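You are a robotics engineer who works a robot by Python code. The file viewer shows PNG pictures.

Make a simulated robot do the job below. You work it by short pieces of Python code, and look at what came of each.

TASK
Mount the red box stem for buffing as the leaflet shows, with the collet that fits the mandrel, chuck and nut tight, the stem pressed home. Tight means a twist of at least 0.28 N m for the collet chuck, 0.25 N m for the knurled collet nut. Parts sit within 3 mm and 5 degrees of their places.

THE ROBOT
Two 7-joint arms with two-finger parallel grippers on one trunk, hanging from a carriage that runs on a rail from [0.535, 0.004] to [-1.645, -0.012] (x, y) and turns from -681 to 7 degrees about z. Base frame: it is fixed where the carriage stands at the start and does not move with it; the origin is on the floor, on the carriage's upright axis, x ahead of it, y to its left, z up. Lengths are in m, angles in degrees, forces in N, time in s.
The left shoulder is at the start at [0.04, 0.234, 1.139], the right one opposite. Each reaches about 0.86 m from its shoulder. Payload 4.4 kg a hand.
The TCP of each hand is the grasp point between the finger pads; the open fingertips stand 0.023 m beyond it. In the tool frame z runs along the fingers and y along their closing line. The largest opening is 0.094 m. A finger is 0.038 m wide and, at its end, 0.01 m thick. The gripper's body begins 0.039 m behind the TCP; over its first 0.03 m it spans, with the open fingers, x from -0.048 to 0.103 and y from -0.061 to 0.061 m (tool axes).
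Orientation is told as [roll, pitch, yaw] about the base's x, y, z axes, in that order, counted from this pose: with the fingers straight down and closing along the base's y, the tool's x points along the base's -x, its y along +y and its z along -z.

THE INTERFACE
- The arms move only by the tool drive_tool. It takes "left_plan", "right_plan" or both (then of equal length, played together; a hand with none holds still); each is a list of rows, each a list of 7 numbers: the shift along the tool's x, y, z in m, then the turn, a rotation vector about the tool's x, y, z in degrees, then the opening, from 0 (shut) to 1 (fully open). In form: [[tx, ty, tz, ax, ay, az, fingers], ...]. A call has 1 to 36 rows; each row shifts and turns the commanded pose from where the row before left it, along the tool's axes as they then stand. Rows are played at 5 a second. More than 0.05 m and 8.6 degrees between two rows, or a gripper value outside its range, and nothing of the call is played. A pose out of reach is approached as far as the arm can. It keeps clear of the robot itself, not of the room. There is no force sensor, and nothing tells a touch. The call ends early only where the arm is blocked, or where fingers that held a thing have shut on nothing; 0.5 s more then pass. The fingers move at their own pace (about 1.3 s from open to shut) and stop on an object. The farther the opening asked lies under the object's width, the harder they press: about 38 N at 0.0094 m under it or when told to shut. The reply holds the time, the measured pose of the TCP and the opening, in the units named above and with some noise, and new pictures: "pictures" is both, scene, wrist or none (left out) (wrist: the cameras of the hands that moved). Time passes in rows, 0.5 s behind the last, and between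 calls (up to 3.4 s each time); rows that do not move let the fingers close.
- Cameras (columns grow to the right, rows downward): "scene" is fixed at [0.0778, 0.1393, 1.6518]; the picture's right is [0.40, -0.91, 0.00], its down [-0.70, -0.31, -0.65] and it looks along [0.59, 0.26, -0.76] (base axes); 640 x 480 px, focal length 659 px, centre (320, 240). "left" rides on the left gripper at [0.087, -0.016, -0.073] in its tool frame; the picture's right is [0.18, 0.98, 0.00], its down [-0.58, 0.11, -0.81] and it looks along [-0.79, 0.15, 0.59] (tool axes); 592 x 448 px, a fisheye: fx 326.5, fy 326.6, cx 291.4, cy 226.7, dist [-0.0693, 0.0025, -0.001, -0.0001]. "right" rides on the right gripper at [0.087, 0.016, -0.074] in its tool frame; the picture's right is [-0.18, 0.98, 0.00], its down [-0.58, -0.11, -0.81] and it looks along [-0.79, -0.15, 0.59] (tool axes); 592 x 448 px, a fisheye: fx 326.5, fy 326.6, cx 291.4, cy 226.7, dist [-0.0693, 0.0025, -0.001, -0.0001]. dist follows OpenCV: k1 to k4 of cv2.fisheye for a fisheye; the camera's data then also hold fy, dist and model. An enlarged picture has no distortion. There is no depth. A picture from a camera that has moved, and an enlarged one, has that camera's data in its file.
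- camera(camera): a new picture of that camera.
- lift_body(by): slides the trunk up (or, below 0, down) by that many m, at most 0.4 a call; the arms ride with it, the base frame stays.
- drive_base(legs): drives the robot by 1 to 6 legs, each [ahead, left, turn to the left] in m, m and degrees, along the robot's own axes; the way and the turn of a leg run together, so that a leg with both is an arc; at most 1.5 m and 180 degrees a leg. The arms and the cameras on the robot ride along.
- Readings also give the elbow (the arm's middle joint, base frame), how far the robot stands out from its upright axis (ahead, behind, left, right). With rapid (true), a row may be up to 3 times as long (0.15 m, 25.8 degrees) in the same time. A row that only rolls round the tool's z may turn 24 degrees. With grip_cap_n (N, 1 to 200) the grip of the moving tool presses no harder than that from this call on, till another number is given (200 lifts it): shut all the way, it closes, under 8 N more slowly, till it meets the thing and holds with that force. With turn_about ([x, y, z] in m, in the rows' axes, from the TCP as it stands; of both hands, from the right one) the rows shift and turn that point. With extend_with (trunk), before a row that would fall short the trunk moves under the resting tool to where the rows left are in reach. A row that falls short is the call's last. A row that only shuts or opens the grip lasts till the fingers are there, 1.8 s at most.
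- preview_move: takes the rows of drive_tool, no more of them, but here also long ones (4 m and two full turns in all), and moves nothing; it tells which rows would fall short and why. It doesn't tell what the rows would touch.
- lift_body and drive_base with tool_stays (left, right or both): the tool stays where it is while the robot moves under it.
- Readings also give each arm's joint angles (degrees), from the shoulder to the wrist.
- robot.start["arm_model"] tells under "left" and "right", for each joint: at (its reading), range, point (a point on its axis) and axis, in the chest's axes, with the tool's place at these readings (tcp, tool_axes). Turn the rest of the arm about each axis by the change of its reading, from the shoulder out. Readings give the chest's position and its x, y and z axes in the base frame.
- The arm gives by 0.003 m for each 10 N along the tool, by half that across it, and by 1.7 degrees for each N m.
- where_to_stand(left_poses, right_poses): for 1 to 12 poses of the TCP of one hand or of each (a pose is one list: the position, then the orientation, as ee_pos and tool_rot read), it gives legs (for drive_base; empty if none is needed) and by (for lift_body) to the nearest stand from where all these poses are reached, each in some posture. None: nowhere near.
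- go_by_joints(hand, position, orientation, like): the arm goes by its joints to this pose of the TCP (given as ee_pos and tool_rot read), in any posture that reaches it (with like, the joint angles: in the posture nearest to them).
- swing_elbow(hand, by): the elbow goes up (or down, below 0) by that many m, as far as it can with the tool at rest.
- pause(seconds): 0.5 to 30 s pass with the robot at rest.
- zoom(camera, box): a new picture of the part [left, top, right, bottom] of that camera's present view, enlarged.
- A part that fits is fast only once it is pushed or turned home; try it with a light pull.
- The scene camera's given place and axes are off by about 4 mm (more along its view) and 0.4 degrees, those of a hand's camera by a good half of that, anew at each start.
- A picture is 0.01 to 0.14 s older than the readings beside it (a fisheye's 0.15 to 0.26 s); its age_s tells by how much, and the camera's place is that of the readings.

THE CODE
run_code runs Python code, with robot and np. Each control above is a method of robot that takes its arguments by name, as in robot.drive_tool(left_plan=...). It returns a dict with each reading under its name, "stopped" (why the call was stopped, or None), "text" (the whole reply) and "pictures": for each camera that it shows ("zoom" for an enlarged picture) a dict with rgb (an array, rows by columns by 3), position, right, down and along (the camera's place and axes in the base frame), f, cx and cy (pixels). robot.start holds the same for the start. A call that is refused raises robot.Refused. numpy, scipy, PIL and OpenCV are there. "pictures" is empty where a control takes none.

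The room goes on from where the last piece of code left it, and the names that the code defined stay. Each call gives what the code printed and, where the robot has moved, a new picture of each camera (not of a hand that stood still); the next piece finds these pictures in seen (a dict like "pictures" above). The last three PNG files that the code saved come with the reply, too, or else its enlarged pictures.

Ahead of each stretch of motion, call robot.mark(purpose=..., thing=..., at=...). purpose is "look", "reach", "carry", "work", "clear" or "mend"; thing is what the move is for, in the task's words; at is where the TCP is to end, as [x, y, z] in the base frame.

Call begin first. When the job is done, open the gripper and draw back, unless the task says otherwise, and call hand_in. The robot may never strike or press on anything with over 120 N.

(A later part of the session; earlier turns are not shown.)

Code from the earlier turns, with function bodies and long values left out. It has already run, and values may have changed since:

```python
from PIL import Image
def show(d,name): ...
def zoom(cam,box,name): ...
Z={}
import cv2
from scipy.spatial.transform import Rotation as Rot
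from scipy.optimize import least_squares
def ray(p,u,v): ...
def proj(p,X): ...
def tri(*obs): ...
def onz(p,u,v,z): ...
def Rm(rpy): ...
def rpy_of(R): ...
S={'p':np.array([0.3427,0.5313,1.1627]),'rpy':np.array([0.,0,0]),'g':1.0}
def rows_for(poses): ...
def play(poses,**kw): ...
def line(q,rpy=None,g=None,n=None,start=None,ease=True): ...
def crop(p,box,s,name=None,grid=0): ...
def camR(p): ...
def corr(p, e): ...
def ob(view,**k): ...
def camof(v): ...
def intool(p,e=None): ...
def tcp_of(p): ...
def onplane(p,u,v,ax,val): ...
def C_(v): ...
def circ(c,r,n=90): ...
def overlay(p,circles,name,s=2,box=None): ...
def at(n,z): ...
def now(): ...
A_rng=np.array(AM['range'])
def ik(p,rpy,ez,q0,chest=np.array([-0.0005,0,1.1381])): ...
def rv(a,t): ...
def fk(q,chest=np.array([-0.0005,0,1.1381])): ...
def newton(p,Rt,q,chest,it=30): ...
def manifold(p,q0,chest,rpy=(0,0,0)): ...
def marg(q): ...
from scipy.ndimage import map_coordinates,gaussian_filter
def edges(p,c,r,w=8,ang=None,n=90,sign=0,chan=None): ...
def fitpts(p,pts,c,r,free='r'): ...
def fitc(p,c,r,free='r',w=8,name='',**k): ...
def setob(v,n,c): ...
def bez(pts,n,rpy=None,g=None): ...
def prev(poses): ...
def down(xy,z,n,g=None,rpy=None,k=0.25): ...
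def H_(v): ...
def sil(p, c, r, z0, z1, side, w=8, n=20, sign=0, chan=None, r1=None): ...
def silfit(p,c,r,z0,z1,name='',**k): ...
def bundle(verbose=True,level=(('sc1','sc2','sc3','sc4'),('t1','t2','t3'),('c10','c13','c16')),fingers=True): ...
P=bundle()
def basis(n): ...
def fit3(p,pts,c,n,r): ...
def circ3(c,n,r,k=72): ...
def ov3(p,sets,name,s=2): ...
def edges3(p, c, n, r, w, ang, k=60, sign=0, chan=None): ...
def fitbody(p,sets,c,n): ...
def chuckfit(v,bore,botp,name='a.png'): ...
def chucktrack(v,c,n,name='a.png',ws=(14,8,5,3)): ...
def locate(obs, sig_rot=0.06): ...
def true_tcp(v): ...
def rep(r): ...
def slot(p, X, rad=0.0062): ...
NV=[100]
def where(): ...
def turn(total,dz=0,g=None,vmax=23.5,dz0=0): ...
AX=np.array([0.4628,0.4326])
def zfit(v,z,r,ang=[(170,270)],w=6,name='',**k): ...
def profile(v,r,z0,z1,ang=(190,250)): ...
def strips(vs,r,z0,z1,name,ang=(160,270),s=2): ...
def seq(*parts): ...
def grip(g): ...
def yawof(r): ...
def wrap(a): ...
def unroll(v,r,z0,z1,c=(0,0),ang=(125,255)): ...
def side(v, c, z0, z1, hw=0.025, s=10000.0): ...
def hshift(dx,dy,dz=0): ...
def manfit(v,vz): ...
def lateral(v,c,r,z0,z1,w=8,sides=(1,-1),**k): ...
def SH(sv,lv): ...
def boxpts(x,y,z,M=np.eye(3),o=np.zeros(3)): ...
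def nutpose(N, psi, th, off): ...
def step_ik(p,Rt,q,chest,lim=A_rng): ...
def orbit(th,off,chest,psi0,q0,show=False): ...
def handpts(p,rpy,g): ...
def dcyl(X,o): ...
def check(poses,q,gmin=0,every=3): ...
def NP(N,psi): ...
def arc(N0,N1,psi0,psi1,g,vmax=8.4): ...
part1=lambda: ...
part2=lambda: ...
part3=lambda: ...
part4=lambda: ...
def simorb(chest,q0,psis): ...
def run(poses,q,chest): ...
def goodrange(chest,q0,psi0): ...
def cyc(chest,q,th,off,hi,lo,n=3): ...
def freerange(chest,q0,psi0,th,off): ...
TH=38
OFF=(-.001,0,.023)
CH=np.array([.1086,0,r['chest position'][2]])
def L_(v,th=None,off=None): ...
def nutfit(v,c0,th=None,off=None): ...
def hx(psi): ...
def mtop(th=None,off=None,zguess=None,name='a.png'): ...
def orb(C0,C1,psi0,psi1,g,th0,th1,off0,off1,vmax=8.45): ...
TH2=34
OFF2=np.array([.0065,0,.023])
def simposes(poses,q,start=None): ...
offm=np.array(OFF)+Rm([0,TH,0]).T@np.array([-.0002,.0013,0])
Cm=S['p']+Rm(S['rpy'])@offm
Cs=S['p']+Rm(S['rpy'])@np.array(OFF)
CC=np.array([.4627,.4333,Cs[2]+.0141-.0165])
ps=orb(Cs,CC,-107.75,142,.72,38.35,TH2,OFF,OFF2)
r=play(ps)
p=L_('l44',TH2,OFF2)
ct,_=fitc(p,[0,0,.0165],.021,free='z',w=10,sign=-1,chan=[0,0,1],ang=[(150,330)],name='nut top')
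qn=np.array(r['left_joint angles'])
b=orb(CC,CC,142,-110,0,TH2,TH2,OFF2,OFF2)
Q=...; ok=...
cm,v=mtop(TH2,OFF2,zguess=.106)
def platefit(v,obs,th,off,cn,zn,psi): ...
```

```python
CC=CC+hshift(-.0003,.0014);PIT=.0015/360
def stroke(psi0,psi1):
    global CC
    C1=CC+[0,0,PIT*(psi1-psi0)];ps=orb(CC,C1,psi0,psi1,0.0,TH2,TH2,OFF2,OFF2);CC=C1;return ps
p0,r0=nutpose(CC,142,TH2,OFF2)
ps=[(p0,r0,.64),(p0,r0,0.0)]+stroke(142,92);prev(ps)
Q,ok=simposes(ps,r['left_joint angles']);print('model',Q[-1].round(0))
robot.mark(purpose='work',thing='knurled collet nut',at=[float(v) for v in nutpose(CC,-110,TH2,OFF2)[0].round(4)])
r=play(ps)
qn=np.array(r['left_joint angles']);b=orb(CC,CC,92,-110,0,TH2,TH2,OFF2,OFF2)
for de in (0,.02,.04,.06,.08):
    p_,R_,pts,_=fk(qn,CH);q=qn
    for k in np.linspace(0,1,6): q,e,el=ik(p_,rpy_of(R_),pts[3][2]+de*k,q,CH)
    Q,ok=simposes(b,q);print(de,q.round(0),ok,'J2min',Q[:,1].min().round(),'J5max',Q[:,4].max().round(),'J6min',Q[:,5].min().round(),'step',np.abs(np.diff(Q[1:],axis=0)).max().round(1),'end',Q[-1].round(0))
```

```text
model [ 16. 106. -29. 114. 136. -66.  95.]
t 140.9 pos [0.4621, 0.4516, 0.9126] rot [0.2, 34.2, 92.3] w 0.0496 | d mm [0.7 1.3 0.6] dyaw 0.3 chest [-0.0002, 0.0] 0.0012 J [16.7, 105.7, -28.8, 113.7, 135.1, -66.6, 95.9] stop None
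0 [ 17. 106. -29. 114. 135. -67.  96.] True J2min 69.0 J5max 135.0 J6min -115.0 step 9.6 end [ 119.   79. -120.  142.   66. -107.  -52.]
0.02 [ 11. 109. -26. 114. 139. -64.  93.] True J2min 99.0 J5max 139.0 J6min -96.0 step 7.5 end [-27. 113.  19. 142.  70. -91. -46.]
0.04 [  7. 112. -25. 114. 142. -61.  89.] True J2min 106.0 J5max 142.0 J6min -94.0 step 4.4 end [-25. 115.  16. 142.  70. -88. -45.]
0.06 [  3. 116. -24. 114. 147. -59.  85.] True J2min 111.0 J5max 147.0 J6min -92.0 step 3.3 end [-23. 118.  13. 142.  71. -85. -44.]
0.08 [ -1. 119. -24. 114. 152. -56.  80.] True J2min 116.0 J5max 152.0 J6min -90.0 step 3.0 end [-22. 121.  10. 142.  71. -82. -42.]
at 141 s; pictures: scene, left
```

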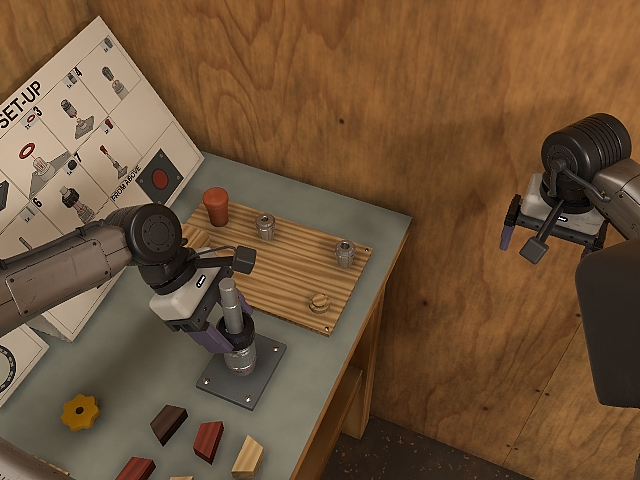

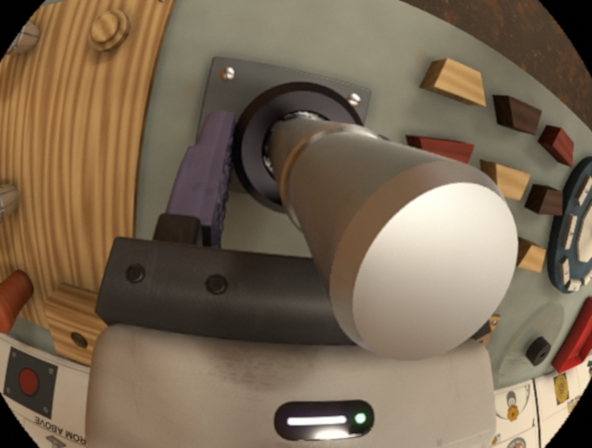

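```python
def nutstate(show=True):
    cm,v=mtop(TH2,OFF2,zguess=0.106+(0.8968-CC[2]))
    NV[0]+=1;w='l%d'%NV[0];Z[w]=robot.zoom(camera='left',box=[205,60,385,230])['pictures']['zoom'];p=L_(w,TH2,OFF2)
    ct,_=fitc(p,[cm[0]+.0004,cm[1],cm[2]-GAP[-1]-.0008],.021,free='z',w=10,sign=-1,chan=[0,0,1],ang=[(150,330)],name='nut top')
    if show: overlay(p,[(ct,.021),(ct-[0,0,.0045],.02485)],'a.png',1)
    GAP.append(cm[2]-ct[2]);print('mandrel top over nut top, mm',np.round(np.array(GAP)*1000,2));return cm,ct,w
GAP=[.0894,.0901]
r=robot.swing_elbow(hand='left',by=0.075);rep(r)
ps=stroke(92,-110);prev(ps)
Q,ok=simposes(ps,r['left_joint angles']);print('model',Q[:,1].min(),Q[-1].round(0))
assert Q[:,1].min()>104
r=play(ps);cm,ct,w=nutstate()
```

```text
t 141.9 pos [0.4622, 0.4516, 0.9126] rot [0.3, 34.1, 92.0] w 0.0496 | d mm [0.8 1.3 0.6] dyaw 0.0 chest [-0.0003, -0.0004] 0.0011 J [0.7, 117.5, -24.3, 113.7, 149.3, -57.6, 82.5] stop None
model 113.97961852700412 [-23. 120.  11. 142.  71. -83. -43.]
t 147.4 pos [0.4574, 0.4164, 0.9096] rot [-0.2, 34.0, -110.2] w 0.0496 | d mm [ 1.6  1.5 -1.5] dyaw -0.2 chest [0.0001, -0.0006] 0.0011 J [-23.7, 118.7, 12.5, 141.5, 70.8, -84.8, -43.4] stop None
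mandrel top in hand c [-1.000e-04 -2.000e-04  1.074e-01] r mm 8.8 med 0.023 n 90
nut top c [-0.0001 -0.      0.0163] r mm 21.0 med 0.026 n 45
mandrel top over nut top, mm [89.4  90.1  91.11]
at 147 s; pictures: scene, left, a.png
```

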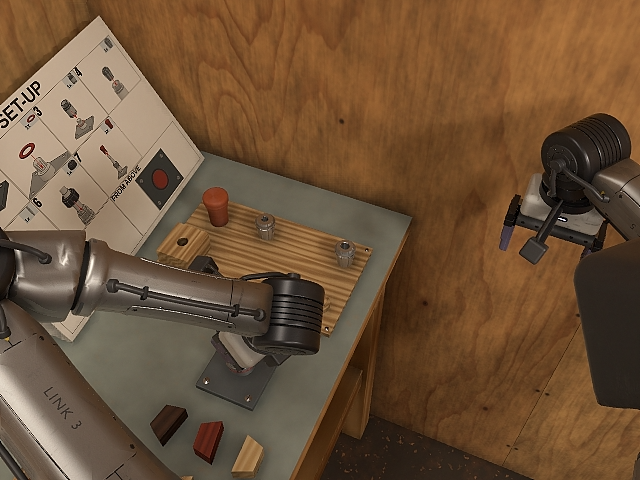

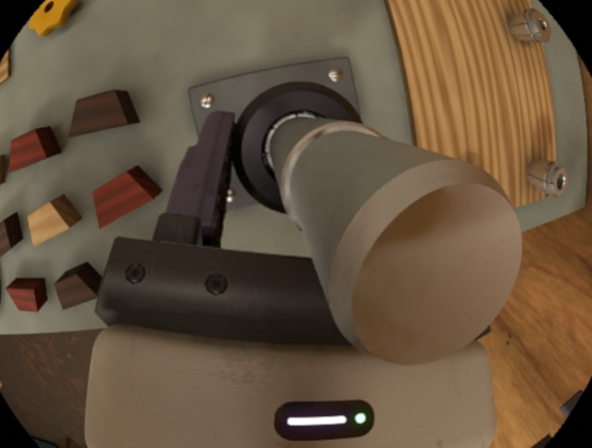

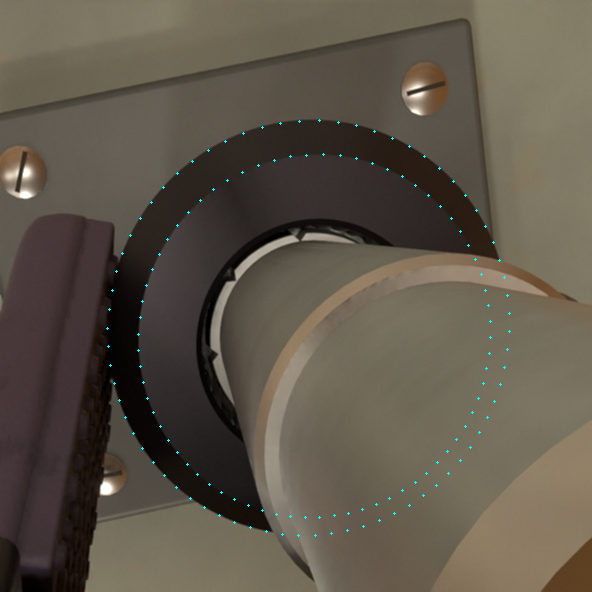

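```python
qn=np.array(r['left_joint angles']);CH0=CH.copy();Cw=np.r_[AX,.895]
LIM=A_rng.copy();LIM[4]=[-149,149]
def sim2(poses,q,chest):
    Q=[q];ok=True;p0,r0=poses[0][:2]
    for p,rpy,g in poses:
        for k in (.5,1):
            q,o=step_ik(p0+(p-p0)*k,Rm(r0+(rpy-r0)*k),q,chest,LIM);ok&=o;Q.append(q)
        p0,r0=p,rpy
    return np.array(Q),ok
for z,rngs in [(1.04,[(92,-110),(60,-110)]),(1.19,[(60,-190),(90,-190),(40,-290)]),(1.24,[(60,-190),(120,-170)]),(1.30,[(120,-170)])]:
    q0=qn.copy();p_,R_,_,_=fk(qn,CH)
    for zz in np.linspace(CH[2],z,10): q0,_=step_ik(p_,R_,q0,np.array([CH[0],0,zz]))
    chest=np.array([CH[0],0,z])
    for hi,lo in rngs:
        q=q0.copy();s=''
        for k in range(int(np.ceil(1012/(hi-lo)))):
            Q,ok=sim2(orb(Cw,Cw,lo if k else -110,hi,1,TH2,TH2,OFF2,OFF2)+orb(Cw,Cw,hi,lo,1,TH2,TH2,OFF2,OFF2),q,chest);q=Q[-1]
            s+=' | %s J1 %d J2 %d J4 %d J6 %d st %.0f'%('ok' if ok else 'X',Q[:,0].min(),Q[:,1].min(),Q[:,3].max(),Q[:,5].min(),np.abs(np.diff(Q[2:],axis=0)).max())
        print(z,hi,lo,s)
```

```text
1.04 92 -110  | ok J1 -38 J2 108 J4 141 J6 -93 st 4 | ok J1 -39 J2 102 J4 141 J6 -95 st 6 | ok J1 -40 J2 93 J4 141 J6 -96 st 14 | ok J1 -40 J2 72 J4 141 J6 -97 st 13 | ok J1 -40 J2 72 J4 141 J6 -97 st 11 | ok J1 -40 J2 72 J4 141 J6 -97 st 14
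1.04 60 -110  | ok J1 -38 J2 110 J4 141 J6 -92 st 3 | ok J1 -38 J2 109 J4 141 J6 -93 st 3 | ok J1 -38 J2 107 J4 141 J6 -94 st 3 | ok J1 -39 J2 106 J4 141 J6 -94 st 4 | ok J1 -39 J2 104 J4 141 J6 -95 st 4 | ok J1 -40 J2 103 J4 141 J6 -95 st 4
1.19 60 -190  | ok J1 -66 J2 102 J4 140 J6 -82 st 3 | ok J1 -66 J2 102 J4 140 J6 -82 st 3 | ok J1 -66 J2 102 J4 140 J6 -82 st 3 | ok J1 -66 J2 102 J4 140 J6 -82 st 3 | ok J1 -66 J2 102 J4 140 J6 -82 st 3
1.19 90 -190  | ok J1 -66 J2 88 J4 140 J6 -82 st 4 | ok J1 -66 J2 88 J4 140 J6 -82 st 4 | ok J1 -66 J2 88 J4 140 J6 -82 st 4 | ok J1 -66 J2 88 J4 140 J6 -82 st 4
1.19 40 -290  | ok J1 -66 J2 100 J4 140 J6 -82 st 6 | ok J1 -64 J2 95 J4 140 J6 -79 st 12 | ok J1 -63 J2 76 J4 140 J6 -78 st 14 | ok J1 -63 J2 75 J4 140 J6 -78 st 12
1.24 60 -190  | ok J1 -66 J2 119 J4 135 J6 -69 st 4 | ok J1 -66 J2 119 J4 135 J6 -61 st 4 | ok J1 -66 J2 119 J4 135 J6 -61 st 4 | ok J1 -66 J2 119 J4 135 J6 -61 st 4 | ok J1 -66 J2 119 J4 135 J6 -61 st 4
1.24 120 -170  | ok J1 -66 J2 104 J4 135 J6 -69 st 4 | ok J1 -66 J2 104 J4 135 J6 -62 st 4 | ok J1 -66 J2 104 J4 135 J6 -62 st 4 | ok J1 -66 J2 104 J4 135 J6 -62 st 4
1.3 120 -170  | X J1 -66 J2 102 J4 129 J6 -63 st 13 | X J1 -66 J2 102 J4 129 J6 -63 st 13 | X J1 -66 J2 102 J4 129 J6 -63 st 13 | X J1 -66 J2 102 J4 129 J6 -63 st 13
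at 147 s; pictures: none, as the robot has not moved
```

```python
TOT=[428.]
def cycle(hi=64,lo=-110,dC=(0,0,0)):
    global CC,r
    psi=S['rpy'][2];C1=CC+dC
    back=grip(.70)+orb(CC,C1,psi,hi,.70,TH2,TH2,OFF2,OFF2)
    Q,ok=simposes(back+orb(C1,C1,hi,lo,0,TH2,TH2,OFF2,OFF2),r['left_joint angles'])
    if not ok or Q[:,1].min()<100: print('posture low',Q[:,1].min());return None
    prev(back);r=play(back);CC=C1
    ps=grip(0.0)+stroke(hi,lo);prev(ps);r=play(ps);TOT.append(TOT[-1]+hi-lo)
    cm,ct,w=nutstate();adv=(GAP[-1]-GAP[-2])*1000;print('total deg',TOT[-1],'advance',round(adv,2),'of',round((hi-lo)*PIT*1000,2));return adv
adv=cycle(dC=(.0004,.0007,0))
if adv is not None and adv>.58: adv=cycle()
```

```text
t 153.2 pos [0.4715, 0.449, 0.9124] rot [0.0, 34.3, 64.1] w 0.0658 | d mm [ 1.  -0.1  1.3] dyaw 0.1 chest [0.0, 0.0] 0.0011 J [-14.0, 110.9, -3.3, 107.0, 140.1, -77.0, 69.0] stop None
t 159.0 pos [0.4563, 0.4162, 0.9104] rot [-0.2, 33.8, -110.1] w 0.0493 | d mm [ 0.1  0.6 -0. ] dyaw -0.1 chest [0.0007, -0.0002] 0.0011 J [-24.2, 118.1, 13.1, 141.3, 70.8, -85.3, -43.6] stop None
mandrel top in hand c [-5.000e-04 -1.000e-04  1.082e-01] r mm 8.8 med 0.021 n 90
nut top c [-0.0004 -0.      0.0164] r mm 21.0 med 0.004 n 45
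mandrel top over nut top, mm [89.4  90.1  91.11 91.79]
total deg 602.0 advance 0.68 of 0.73
t 164.6 pos [0.4721, 0.4497, 0.9112] rot [0.2, 34.4, 64.0] w 0.0658 | d mm [1.6 0.6 0.8] dyaw 0.0 chest [0.0001, 0.0] 0.0011 J [-14.5, 109.5, -1.6, 106.7, 138.9, -78.2, 70.2] stop None
t 170.4 pos [0.4562, 0.416, 0.9095] rot [-0.2, 33.7, -109.9] w 0.049 | d mm [-0.   0.4 -0.2] dyaw 0.1 chest [0.0007, -0.0001] 0.0012 J [-25.0, 116.8, 14.6, 141.3, 70.7, -86.8, -44.1] stop None
mandrel top in hand c [-0.0008 -0.0003  0.1086] r mm 8.8 med 0.02 n 90
nut top c [-0.0007 -0.0001  0.016 ] r mm 21.0 med 0.002 n 45
mandrel top over nut top, mm [89.4  90.1  91.11 91.79 92.6 ]
total deg 776.0 advance 0.81 of 0.73
at 170 s; pictures: scene, a.png
```

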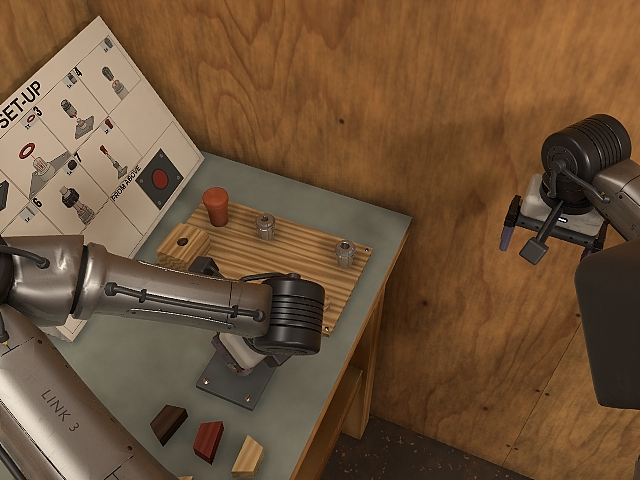

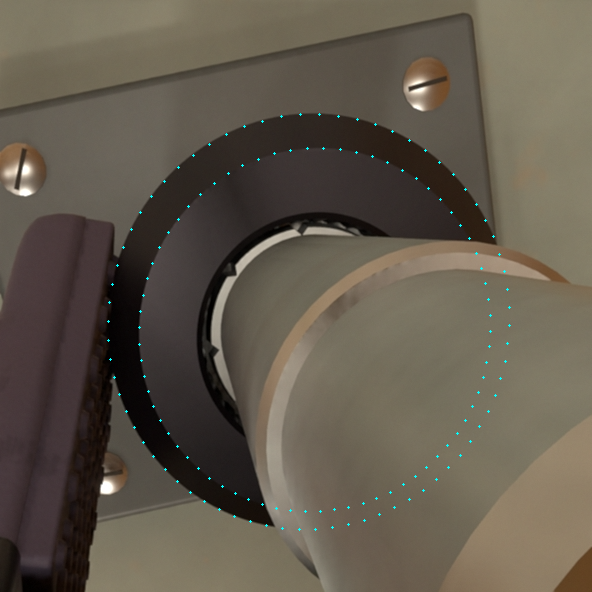

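```python
adv=cycle(dC=(-.0008,0,0))
if adv is not None and adv>.58: adv=cycle()
```

```text
t 176.3 pos [0.4709, 0.449, 0.9103] rot [0.2, 34.2, 64.0] w 0.0652 | d mm [ 1.2 -0.1  0.6] dyaw 0.0 chest [-0.0001, 0.0] 0.0011 J [-14.4, 107.3, 0.3, 106.8, 136.7, -79.9, 72.2] stop None
t 182.1 pos [0.4567, 0.4155, 0.9099] rot [-0.2, 33.8, -110.1] w 0.0493 | d mm [ 1.3 -0.1  0.9] dyaw -0.1 chest [0.0007, -0.0003] 0.0012 J [-25.3, 116.4, 15.1, 141.3, 70.5, -87.2, -44.2] stop None
mandrel top in hand c [-0.0008 -0.0002  0.1088] r mm 8.8 med 0.021 n 90
nut top c [-0.0008 -0.      0.0155] r mm 21.0 med 0.004 n 45
mandrel top over nut top, mm [89.4  90.1  91.11 91.79 92.6  93.25]
total deg 950.0 advance 0.65 of 0.73
t 187.7 pos [0.4716, 0.4486, 0.9084] rot [0.0, 34.3, 63.9] w 0.0653 | d mm [ 1.9 -0.5 -0.6] dyaw -0.1 chest [0.0002, 0.0] 0.0011 J [-14.6, 106.6, 1.1, 106.8, 136.3, -80.3, 72.7] stop None
t 193.4 pos [0.4558, 0.4148, 0.9097] rot [-0.3, 33.8, -110.2] w 0.0494 | d mm [ 0.4 -0.8  1.5] dyaw -0.2 chest [0.0006, 0.0] 0.0011 J [-25.9, 115.3, 16.0, 141.2, 70.1, -88.3, -44.9] stop None
mandrel top in hand c [-0.0003 -0.0004  0.1088] r mm 8.8 med 0.022 n 90
nut top c [-0.0001 -0.0001  0.0148] r mm 21.0 med 0.001 n 45
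mandrel top over nut top, mm [89.4  90.1  91.11 91.79 92.6  93.25 94.08]
total deg 1124.0 advance 0.84 of 0.73
at 193 s; pictures: scene, a.png
```

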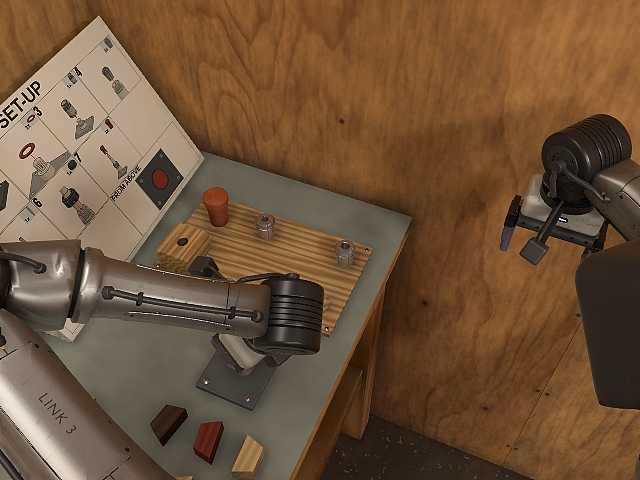

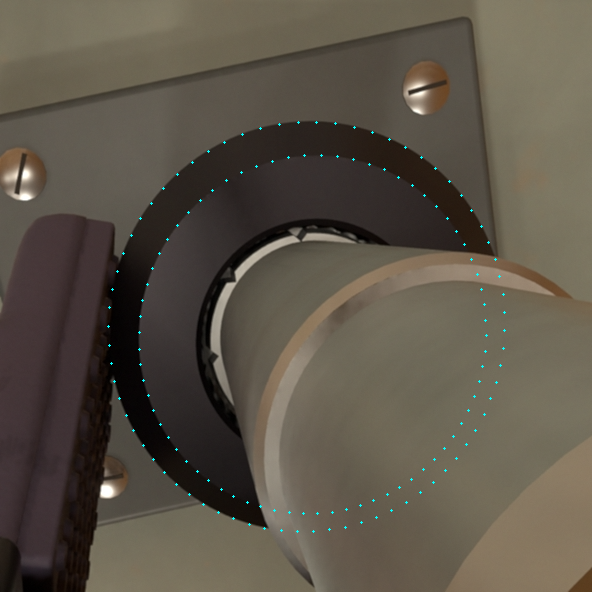

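```python
def nutstate(show=True):
    cm,v=mtop(TH2,OFF2,zguess=GAP[-1]+.0165)
    NV[0]+=1;w='l%d'%NV[0];Z[w]=robot.zoom(camera='left',box=[205,60,385,230])['pictures']['zoom'];p=L_(w,TH2,OFF2)
    ct,_=fitc(p,[cm[0]+.0002,cm[1],cm[2]-GAP[-1]-.0005],.021,free='z',w=10,sign=-1,chan=[0,0,1],ang=[(150,330)],name='nut top')
    if show: overlay(p,[(ct,.021),(ct-[0,0,.0045],.02485)],'a.png',1)
    GAP.append(cm[2]-ct[2]);print('mandrel top over nut top, mm',np.round(np.array(GAP)*1000,2));return cm,ct,w
adv=cycle(dC=(-.0004,0,-.0012))
if adv is not None and adv>.58:
    adv=cycle(lo=-62)
    Z['s50']=zoom('scene',[175,280,285,380],'b.png')
```

```text
t 199.0 pos [0.4712, 0.4484, 0.908] rot [0.3, 34.2, 64.1] w 0.0654 | d mm [ 1.9 -0.7  1. ] dyaw 0.1 chest [0.0, 0.0] 0.0011 J [-15.4, 105.5, 2.4, 106.7, 135.3, -81.0, 73.5] stop None
t 204.8 pos [0.4564, 0.4155, 0.9074] rot [-0.5, 33.8, -110.3] w 0.0495 | d mm [ 1.4 -0.1  1.1] dyaw -0.3 chest [0.0007, -0.0002] 0.001 J [-26.7, 115.4, 16.4, 141.3, 69.9, -88.3, -44.4] stop None
mandrel top in hand c [-0.0009 -0.0006  0.1112] r mm 8.8 med 0.047 n 90
nut top c [-0.001  -0.0001  0.0165] r mm 21.0 med 0.006 n 45
mandrel top over nut top, mm [89.4  90.1  91.11 91.79 92.6  93.25 94.08 94.74]
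total deg 1298.0 advance 0.65 of 0.73
t 210.3 pos [0.4734, 0.449, 0.9082] rot [0.0, 34.2, 63.8] w 0.0658 | d mm [ 4.1 -0.1  1.9] dyaw -0.2 chest [0.0002, 0.0] 0.0011 J [-15.9, 104.1, 4.3, 106.6, 134.3, -82.0, 74.7] stop None
t 214.7 pos [0.4706, 0.4165, 0.9068] rot [-0.3, 34.1, -62.0] w 0.0498 | d mm [ 0.8 -0.1  1. ] dyaw 0.0 chest [0.0005, 0.0003] 0.0011 J [-38.3, 124.5, 24.3, 125.1, 96.3, -93.6, -10.5] stop None
mandrel top in hand c [-1.000e-03 -1.000e-04  1.112e-01] r mm 8.8 med 0.043 n 90
nut top c [-0.0006 -0.      0.0156] r mm 21.0 med 0.02 n 45
mandrel top over nut top, mm [89.4  90.1  91.11 91.79 92.6  93.25 94.08 94.74 95.6 ]
total deg 1424.0 advance 0.86 of 0.53
at 215 s; pictures: scene, left, a.png, b.png
```

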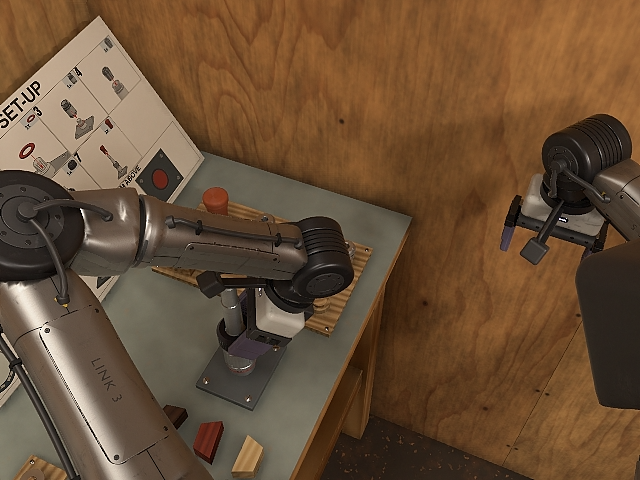

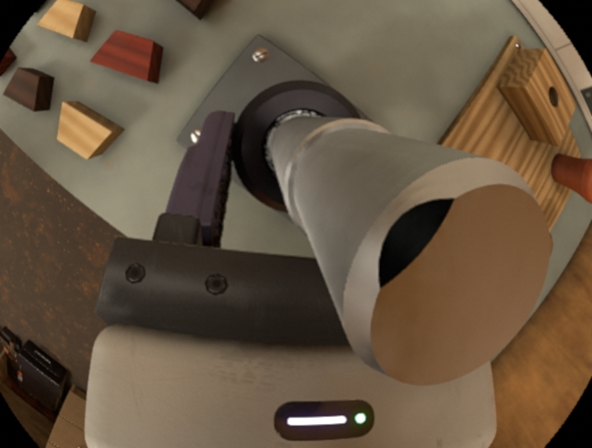

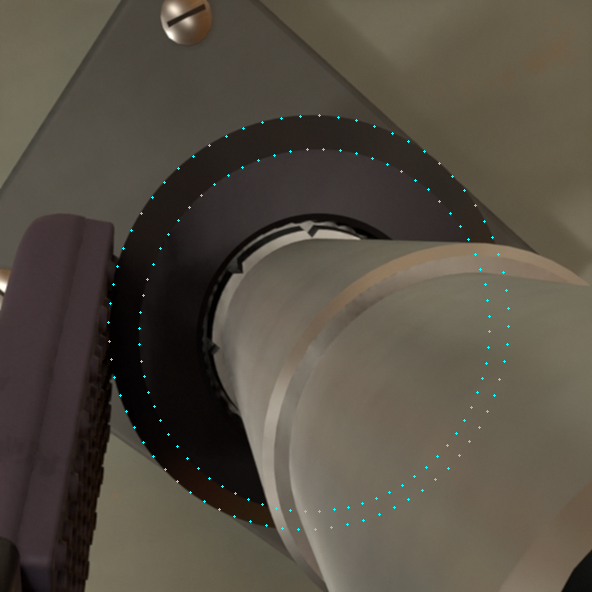

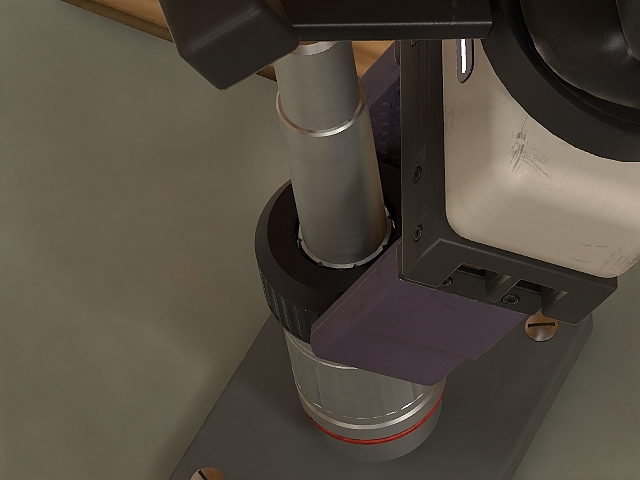

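```python
def nutring(v,ct,r0=.012,r1=.027):
    p=L_(v,TH2,OFF2);rs=np.arange(r0,r1,.00006);a=np.radians(np.arange(140,340,.2))
    X=np.stack(np.broadcast_arrays(ct[0]+rs[:,None]*np.cos(a)[None],ct[1]+rs[:,None]*np.sin(a)[None],(ct[2]-np.clip(rs-.021,0,.0039)*1.15)[:,None]),-1).reshape(-1,3)
    uv=proj(p,X).astype(np.float32).reshape(len(rs),len(a),2)
    return (np.clip(cv2.remap(p['rgb'],uv[...,0],uv[...,1],cv2.INTER_CUBIC)/120.,0,1)**.7*255).astype(np.uint8)
def sknurl(v): 
    im=profile(v,.025,.884,.906,(135,215));return (np.clip(cv2.resize(im,None,fx=4,fy=1)/110.,0,1)**.7*255).astype(np.uint8)
w0='l%d'%NV[0];now()
ps=stroke(-62,-92);prev(ps);r=play(ps);now();TOT.append(TOT[-1]+30)
cm,ct,w=nutstate(False)
Z['s51']=zoom('scene',[175,280,285,380],'b.png')
Image.fromarray(np.vstack([nutring(v,ct) for v in (w0,w)])).save('a.png')
Image.fromarray(np.vstack([sknurl(v) for v in ('s50','s51')])).save('c.png')
```

```text
tcp from cam [0.4705 0.4168 0.908 ] [ -0.3   34.01 -62.19] d mm [0.6 0.2 2.3]
t 215.9 pos [0.4622, 0.4152, 0.9071] rot [-0.3, 34.0, -91.4] w 0.0498 | d mm [1.6 0.7 1.4] dyaw 0.6 chest [0.0006, -0.0002] 0.0012 J [-33.4, 120.5, 21.7, 135.6, 80.1, -91.2, -29.1] stop None
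tcp from cam [0.4604 0.4143 0.9078] [ -0.4   33.94 -91.58] d mm [-0.2 -0.2  2.2]
mandrel top in hand c [-0.0008 -0.0003  0.1113] r mm 8.8 med 0.039 n 90
nut top c [-0.0006 -0.0001  0.0159] r mm 21.0 med 0.002 n 45
mandrel top over nut top, mm [89.4  90.1  91.11 91.79 92.6  93.25 94.08 94.74 95.6  95.44]
at 216 s; pictures: scene, left, b.png, a.png, c.png
```

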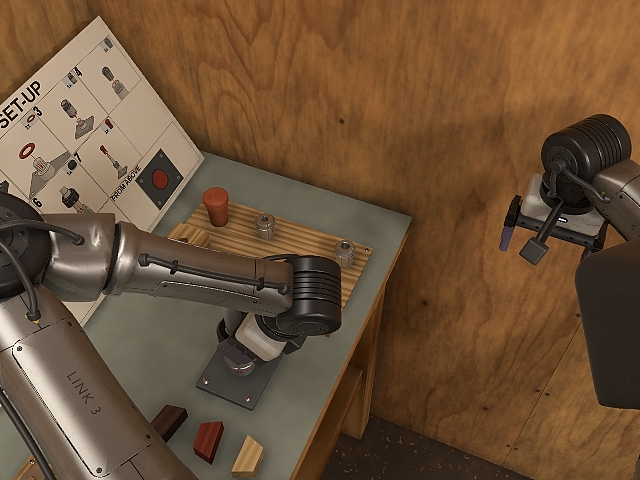

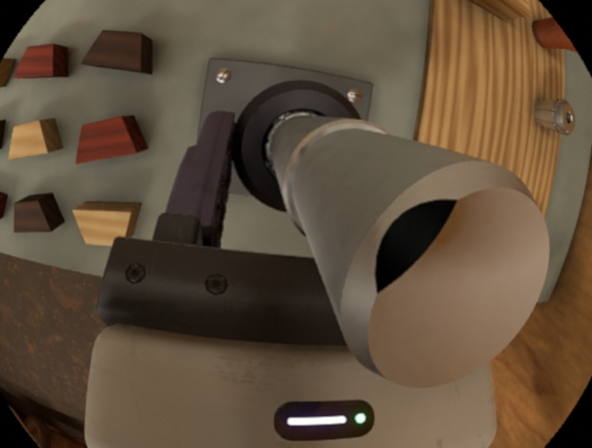

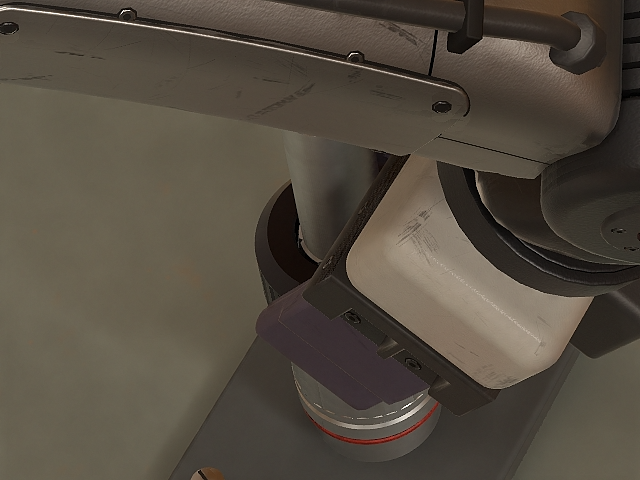

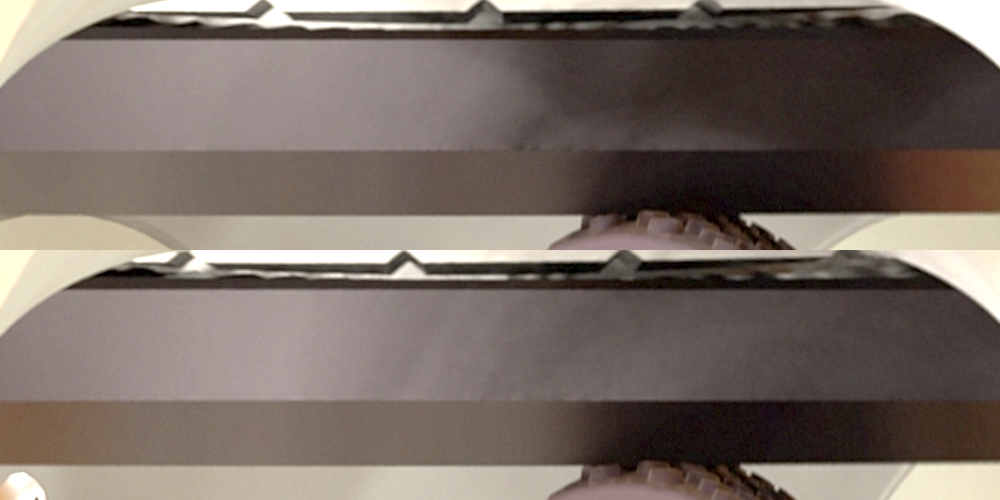

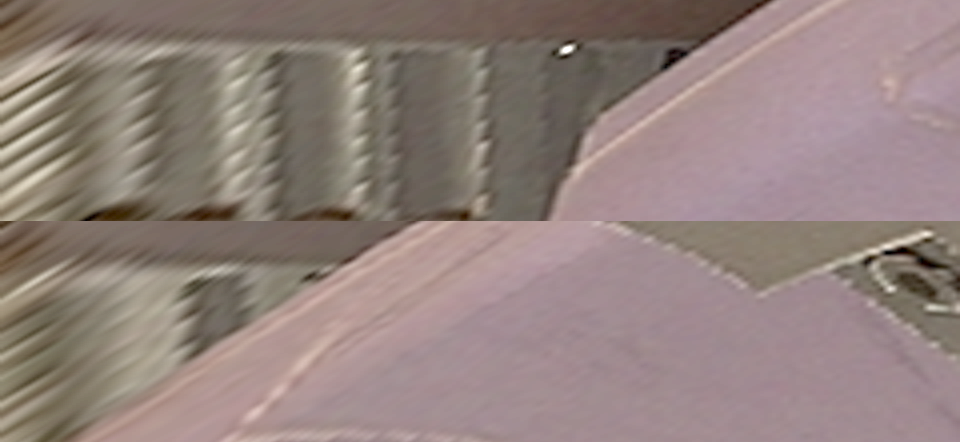

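```python
w0=w
Z['l51_h']=robot.zoom(camera='left',box=[255,100,325,175])['pictures']['zoom']
ps=orb(CC,CC,-92,-106,0.0,TH2,TH2,OFF2,OFF2,vmax=5.2);prev(ps);r=play(ps);now();TOT.append(TOT[-1]+14)
cm,ct,w=nutstate(False)
Z['l52_h']=robot.zoom(camera='left',box=[255,100,325,175])['pictures']['zoom']
Image.fromarray(np.hstack([(np.clip(Z[v]['rgb']/160.,0,1)**.6*255).astype(np.uint8) for v in ('l51_h','l52_h')])).save('a.png')
Image.fromarray(np.vstack([nutring(v,ct) for v in (w0,w)])).save('b.png');show(Z[w],'c.png')
```

```text
t 217.0 pos [0.4571, 0.413, 0.9063] rot [-0.3, 33.9, -104.8] w 0.0495 | d mm [ 0.9 -2.2  0.6] dyaw 1.2 chest [0.0007, 0.0003] 0.0011 J [-29.1, 117.0, 18.5, 140.0, 72.7, -89.3, -39.5] stop None
tcp from cam [0.4577 0.4144 0.9077] [  -0.3    33.81 -104.9 ] d mm [ 1.5 -0.7  2.1]
mandrel top in hand c [-0.0023 -0.0002  0.1113] r mm 8.8 med 0.033 n 90
nut top c [-0.0021 -0.0001  0.0159] r mm 21.0 med 0.003 n 45
mandrel top over nut top, mm [89.4  90.1  91.11 91.79 92.6  93.25 94.08 94.74 95.6  95.44 95.36]
at 217 s; pictures: scene, left, a.png, b.png, c.png
```

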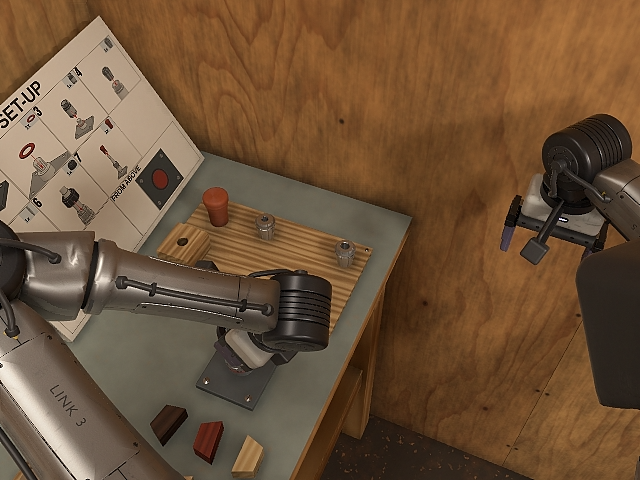

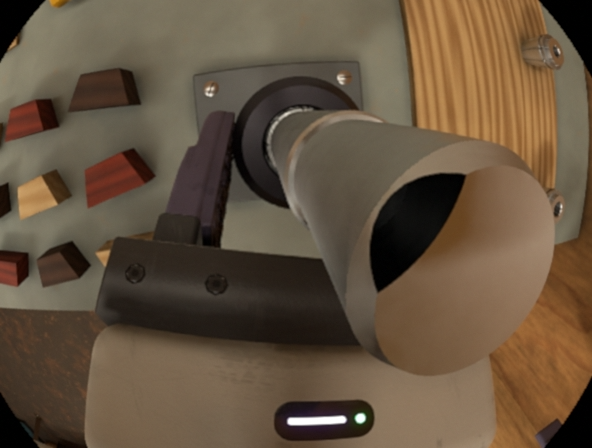

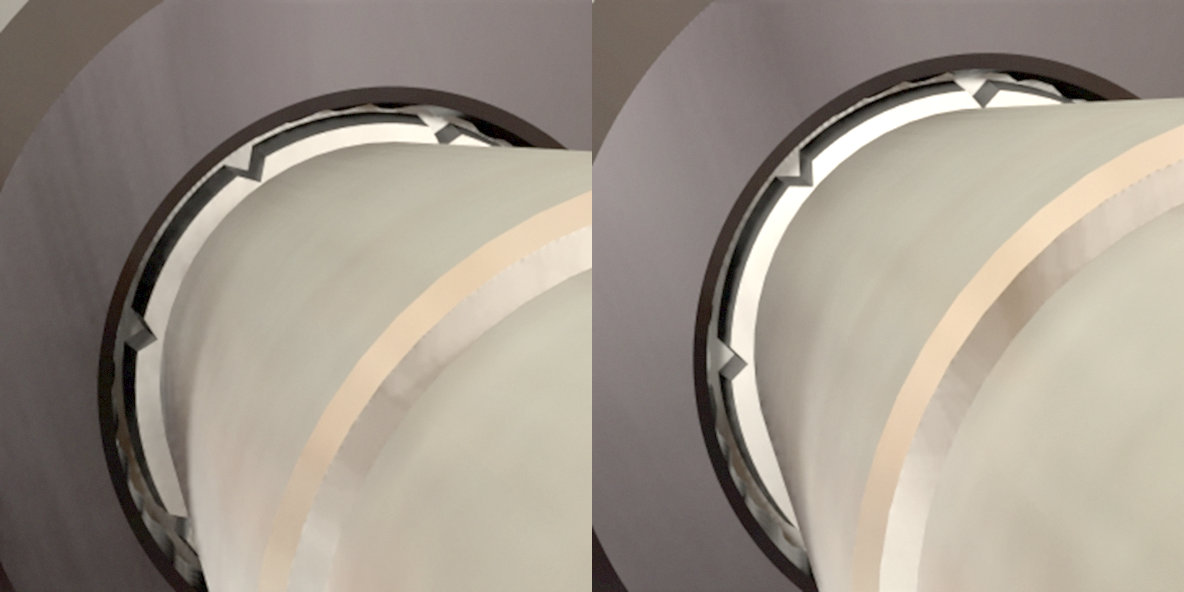

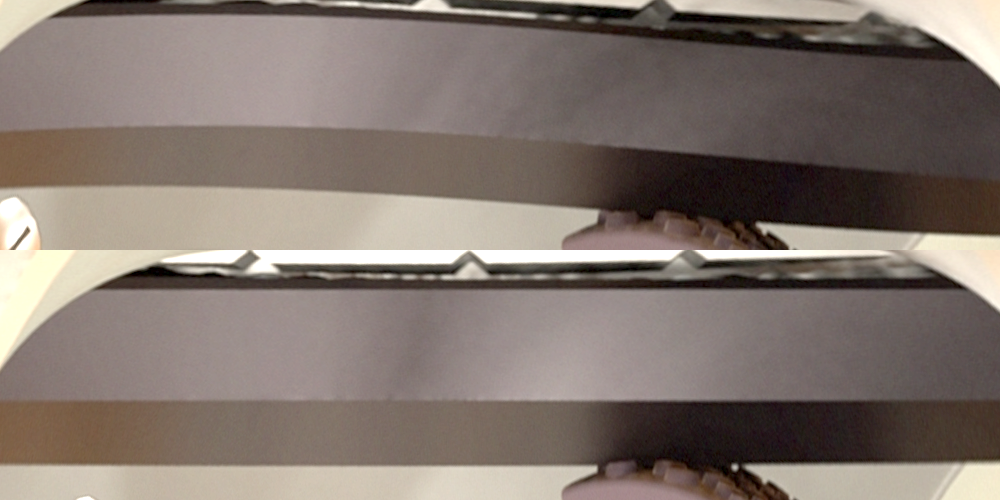

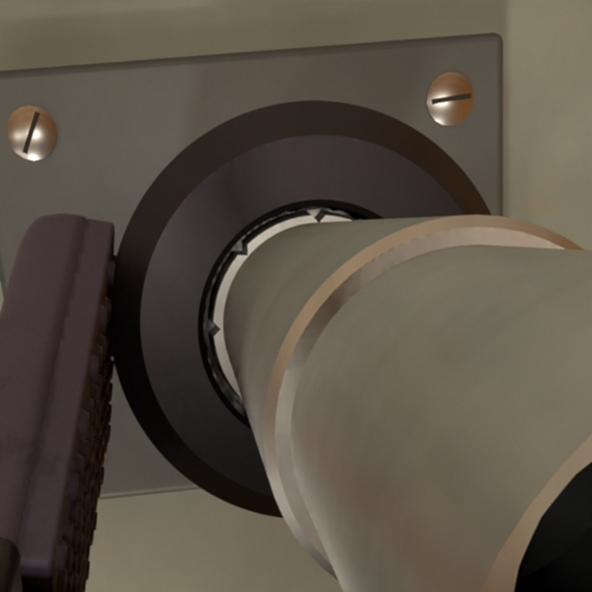

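```python
from scipy.ndimage import binary_erosion
def redmask(p):
    im=gaussian_filter(p['rgb'].astype(float),(1,1,0));m=(im[...,0]>2.05*im[...,1])&(im[...,0]>35)
    k,lab=cv2.connectedComponents(m.astype(np.uint8));u,v=proj(p,at('stem',.85))[0];return lab==lab[int(v),int(u)]
VS=['s_a','s32','l1_c','l29_m','l_tr'];MK={v:redmask(C_(v)) for v in VS}
from scipy.ndimage import distance_transform_edt,binary_fill_holes
MK={v:binary_fill_holes(m) for v,m in MK.items()}
def hull(c):
    out=[]
    for z in np.arange(.806,.876,.002):
        rr=[]
        for v in VS:
            p=C_(v);best=0
            for r_ in np.arange(.002,.024,.0002):
                u=proj(p,circ([c[0],c[1],z],r_,40));
                if map_coordinates(MK[v].astype(float),[u[:,1],u[:,0]],order=1).min()<.3:break
                best=r_
            rr.append(best)
        out.append((z,rr))
    return out
for z,rr in hull([.6850,.5994])[::-1]: print(round(z,3),np.round(np.array(rr)*1000,1))
crop(Z['l29_m'],[40,240,220,410],4,'a.png');crop(Z['s_lf'],[250,130,350,250],6,'b.png');crop(Z['s_5b'],[370,170,620,450],3,'c.png')
```

```text
0.874 [ 8.2 15.2  4.8  2.6 10.2]
0.872 [10.  16.4  7.4  3.2 12. ]
0.87 [12.6 17.  10.4  5.4 14.8]
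0.868 [15.2 17.2 13.6  9.6 17.2]
0.866 [17.2 17.4 17.2 14.8 17.8]
0.864 [16.8 17.  17.2 17.6 17.6]
0.862 [16.6 16.6 16.8 19.4 17.6]
0.86 [16.2 16.2 16.6 19.4 17. ]
0.858 [15.8 15.8 16.  18.6 16.6]
0.856 [15.2 15.4 15.4 18.4 15.4]
0.854 [14.8 14.8 14.8 17.6 14.6]
0.852 [13.8 14.  14.  17.  14. ]
0.85 [12.8 13.2 13.2 17.  13. ]
0.848 [12.  13.  12.8 16.4 12.6]
0.846 [11.4 12.4 12.8 16.  12.4]
0.844 [11.2 12.2 12.6 15.8 12. ]
0.842 [11.4 12.2 10.  15.6 10.2]
0.84 [11.8 12.2  8.  15.4  8.6]
0.838 [11.8 11.8  7.  15.2  7.4]
0.836 [11.4 11.6  6.6 11.   5.8]
0.834 [11.2 11.6  6.   8.2  4.8]
0.832 [ 9.  11.4  6.   5.8  4.8]
0.83 [7.4 9.  6.  4.6 5.2]
0.828 [6.2 7.8 5.2 4.6 4.8]
0.826 [5.2 6.8 4.  3.4 4.2]
0.824 [4.  6.2 3.2 3.6 4.2]
0.822 [3.  6.2 3.6 3.4 4.2]
0.82 [2.6 6.  3.8 2.8 4.2]
0.818 [3.2 5.4 4.6 3.  3.4]
0.816 [2.6 4.8 4.8 3.2 2.2]
0.814 [2.2 5.  4.4 3.2 0. ]
0.812 [2.8 4.4 5.  3.4 0. ]
0.81 [2.2 4.2 4.2 3.2 3. ]
0.808 [2.8 3.  3.8 2.  3.4]
0.806 [3.4 2.6 3.2 0.  3.4]
at 217 s; pictures: a.png, b.png, c.png
```

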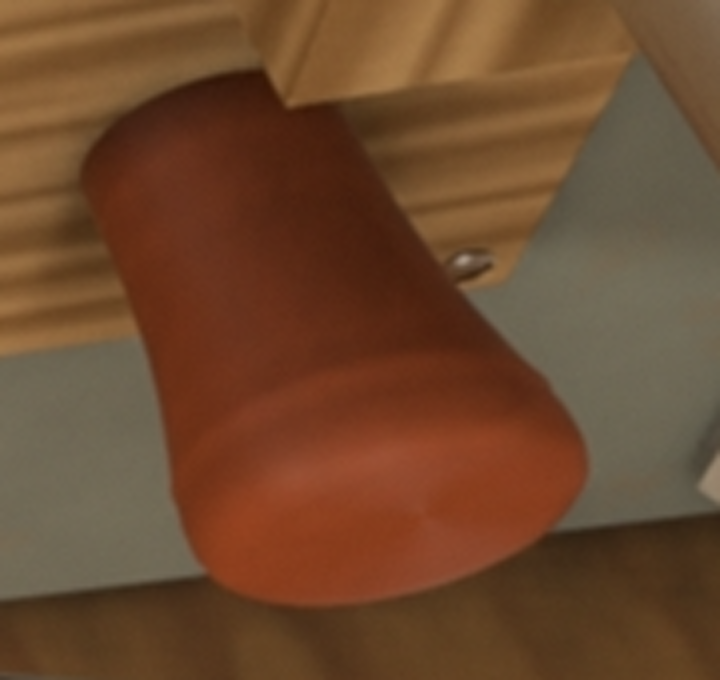

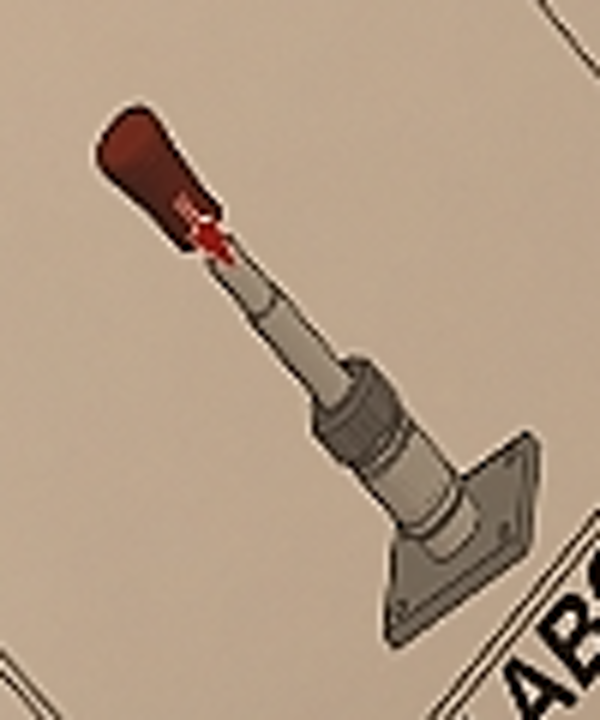

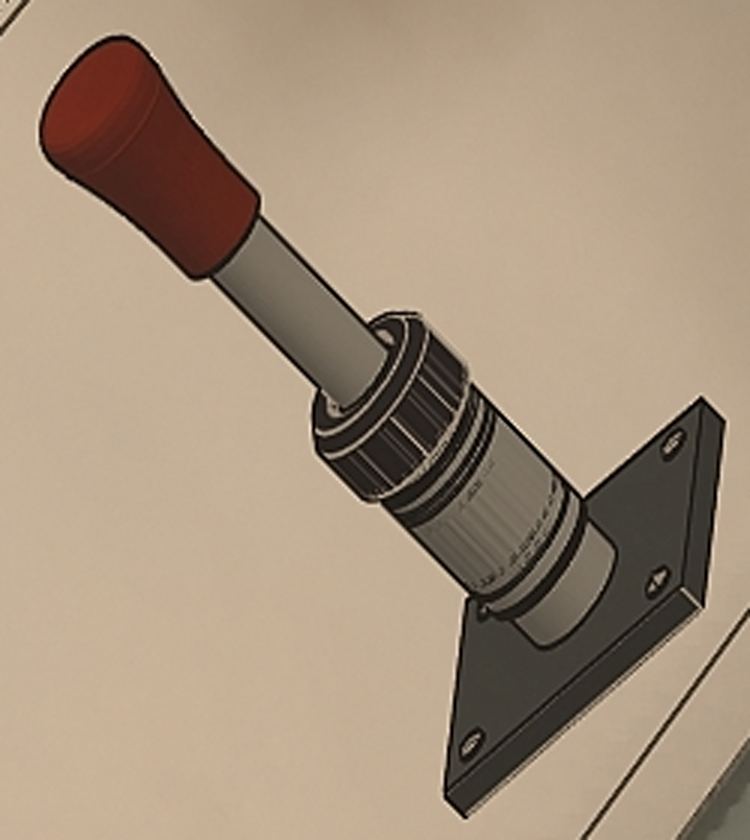

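```python
sc=np.array([.6850,.5994])
prof=[(.872,.0003),(.868,.017),(.862,.0205),(.856,.020),(.809,.0152)]
ims=[]
for v in ('s32','l1_c','l29_m'):
    p=C_(v);u,w_=proj(p,np.r_[sc,.842])[0].astype(int);box=[max(0,u-110),w_-110,max(0,u-110)+220,w_+110]
    overlay(p,[(np.r_[sc,z],r_) for z,r_ in prof],'t.png',3,box);ims.append(np.array(Image.open('t.png')))
Image.fromarray(np.hstack(ims[:2])).save('a.png');Image.fromarray(ims[2]).save('b.png')
# rectify the leaflet's view from above by its four screws
src=np.float32([[354,237],[490,299],[404,375]]);p=Z['s_lf']
Hm=cv2.getPerspectiveTransform(np.float32([[430,175],[476,238],[425,301],[377,242]]),np.float32([[530,135],[530,465],[100,465],[100,135]]))
Image.fromarray(cv2.warpPerspective(p['rgb'],Hm,(630,600),flags=cv2.INTER_CUBIC)).save('c.png')
```

```text
at 217 s; pictures: a.png, b.png, c.png
```

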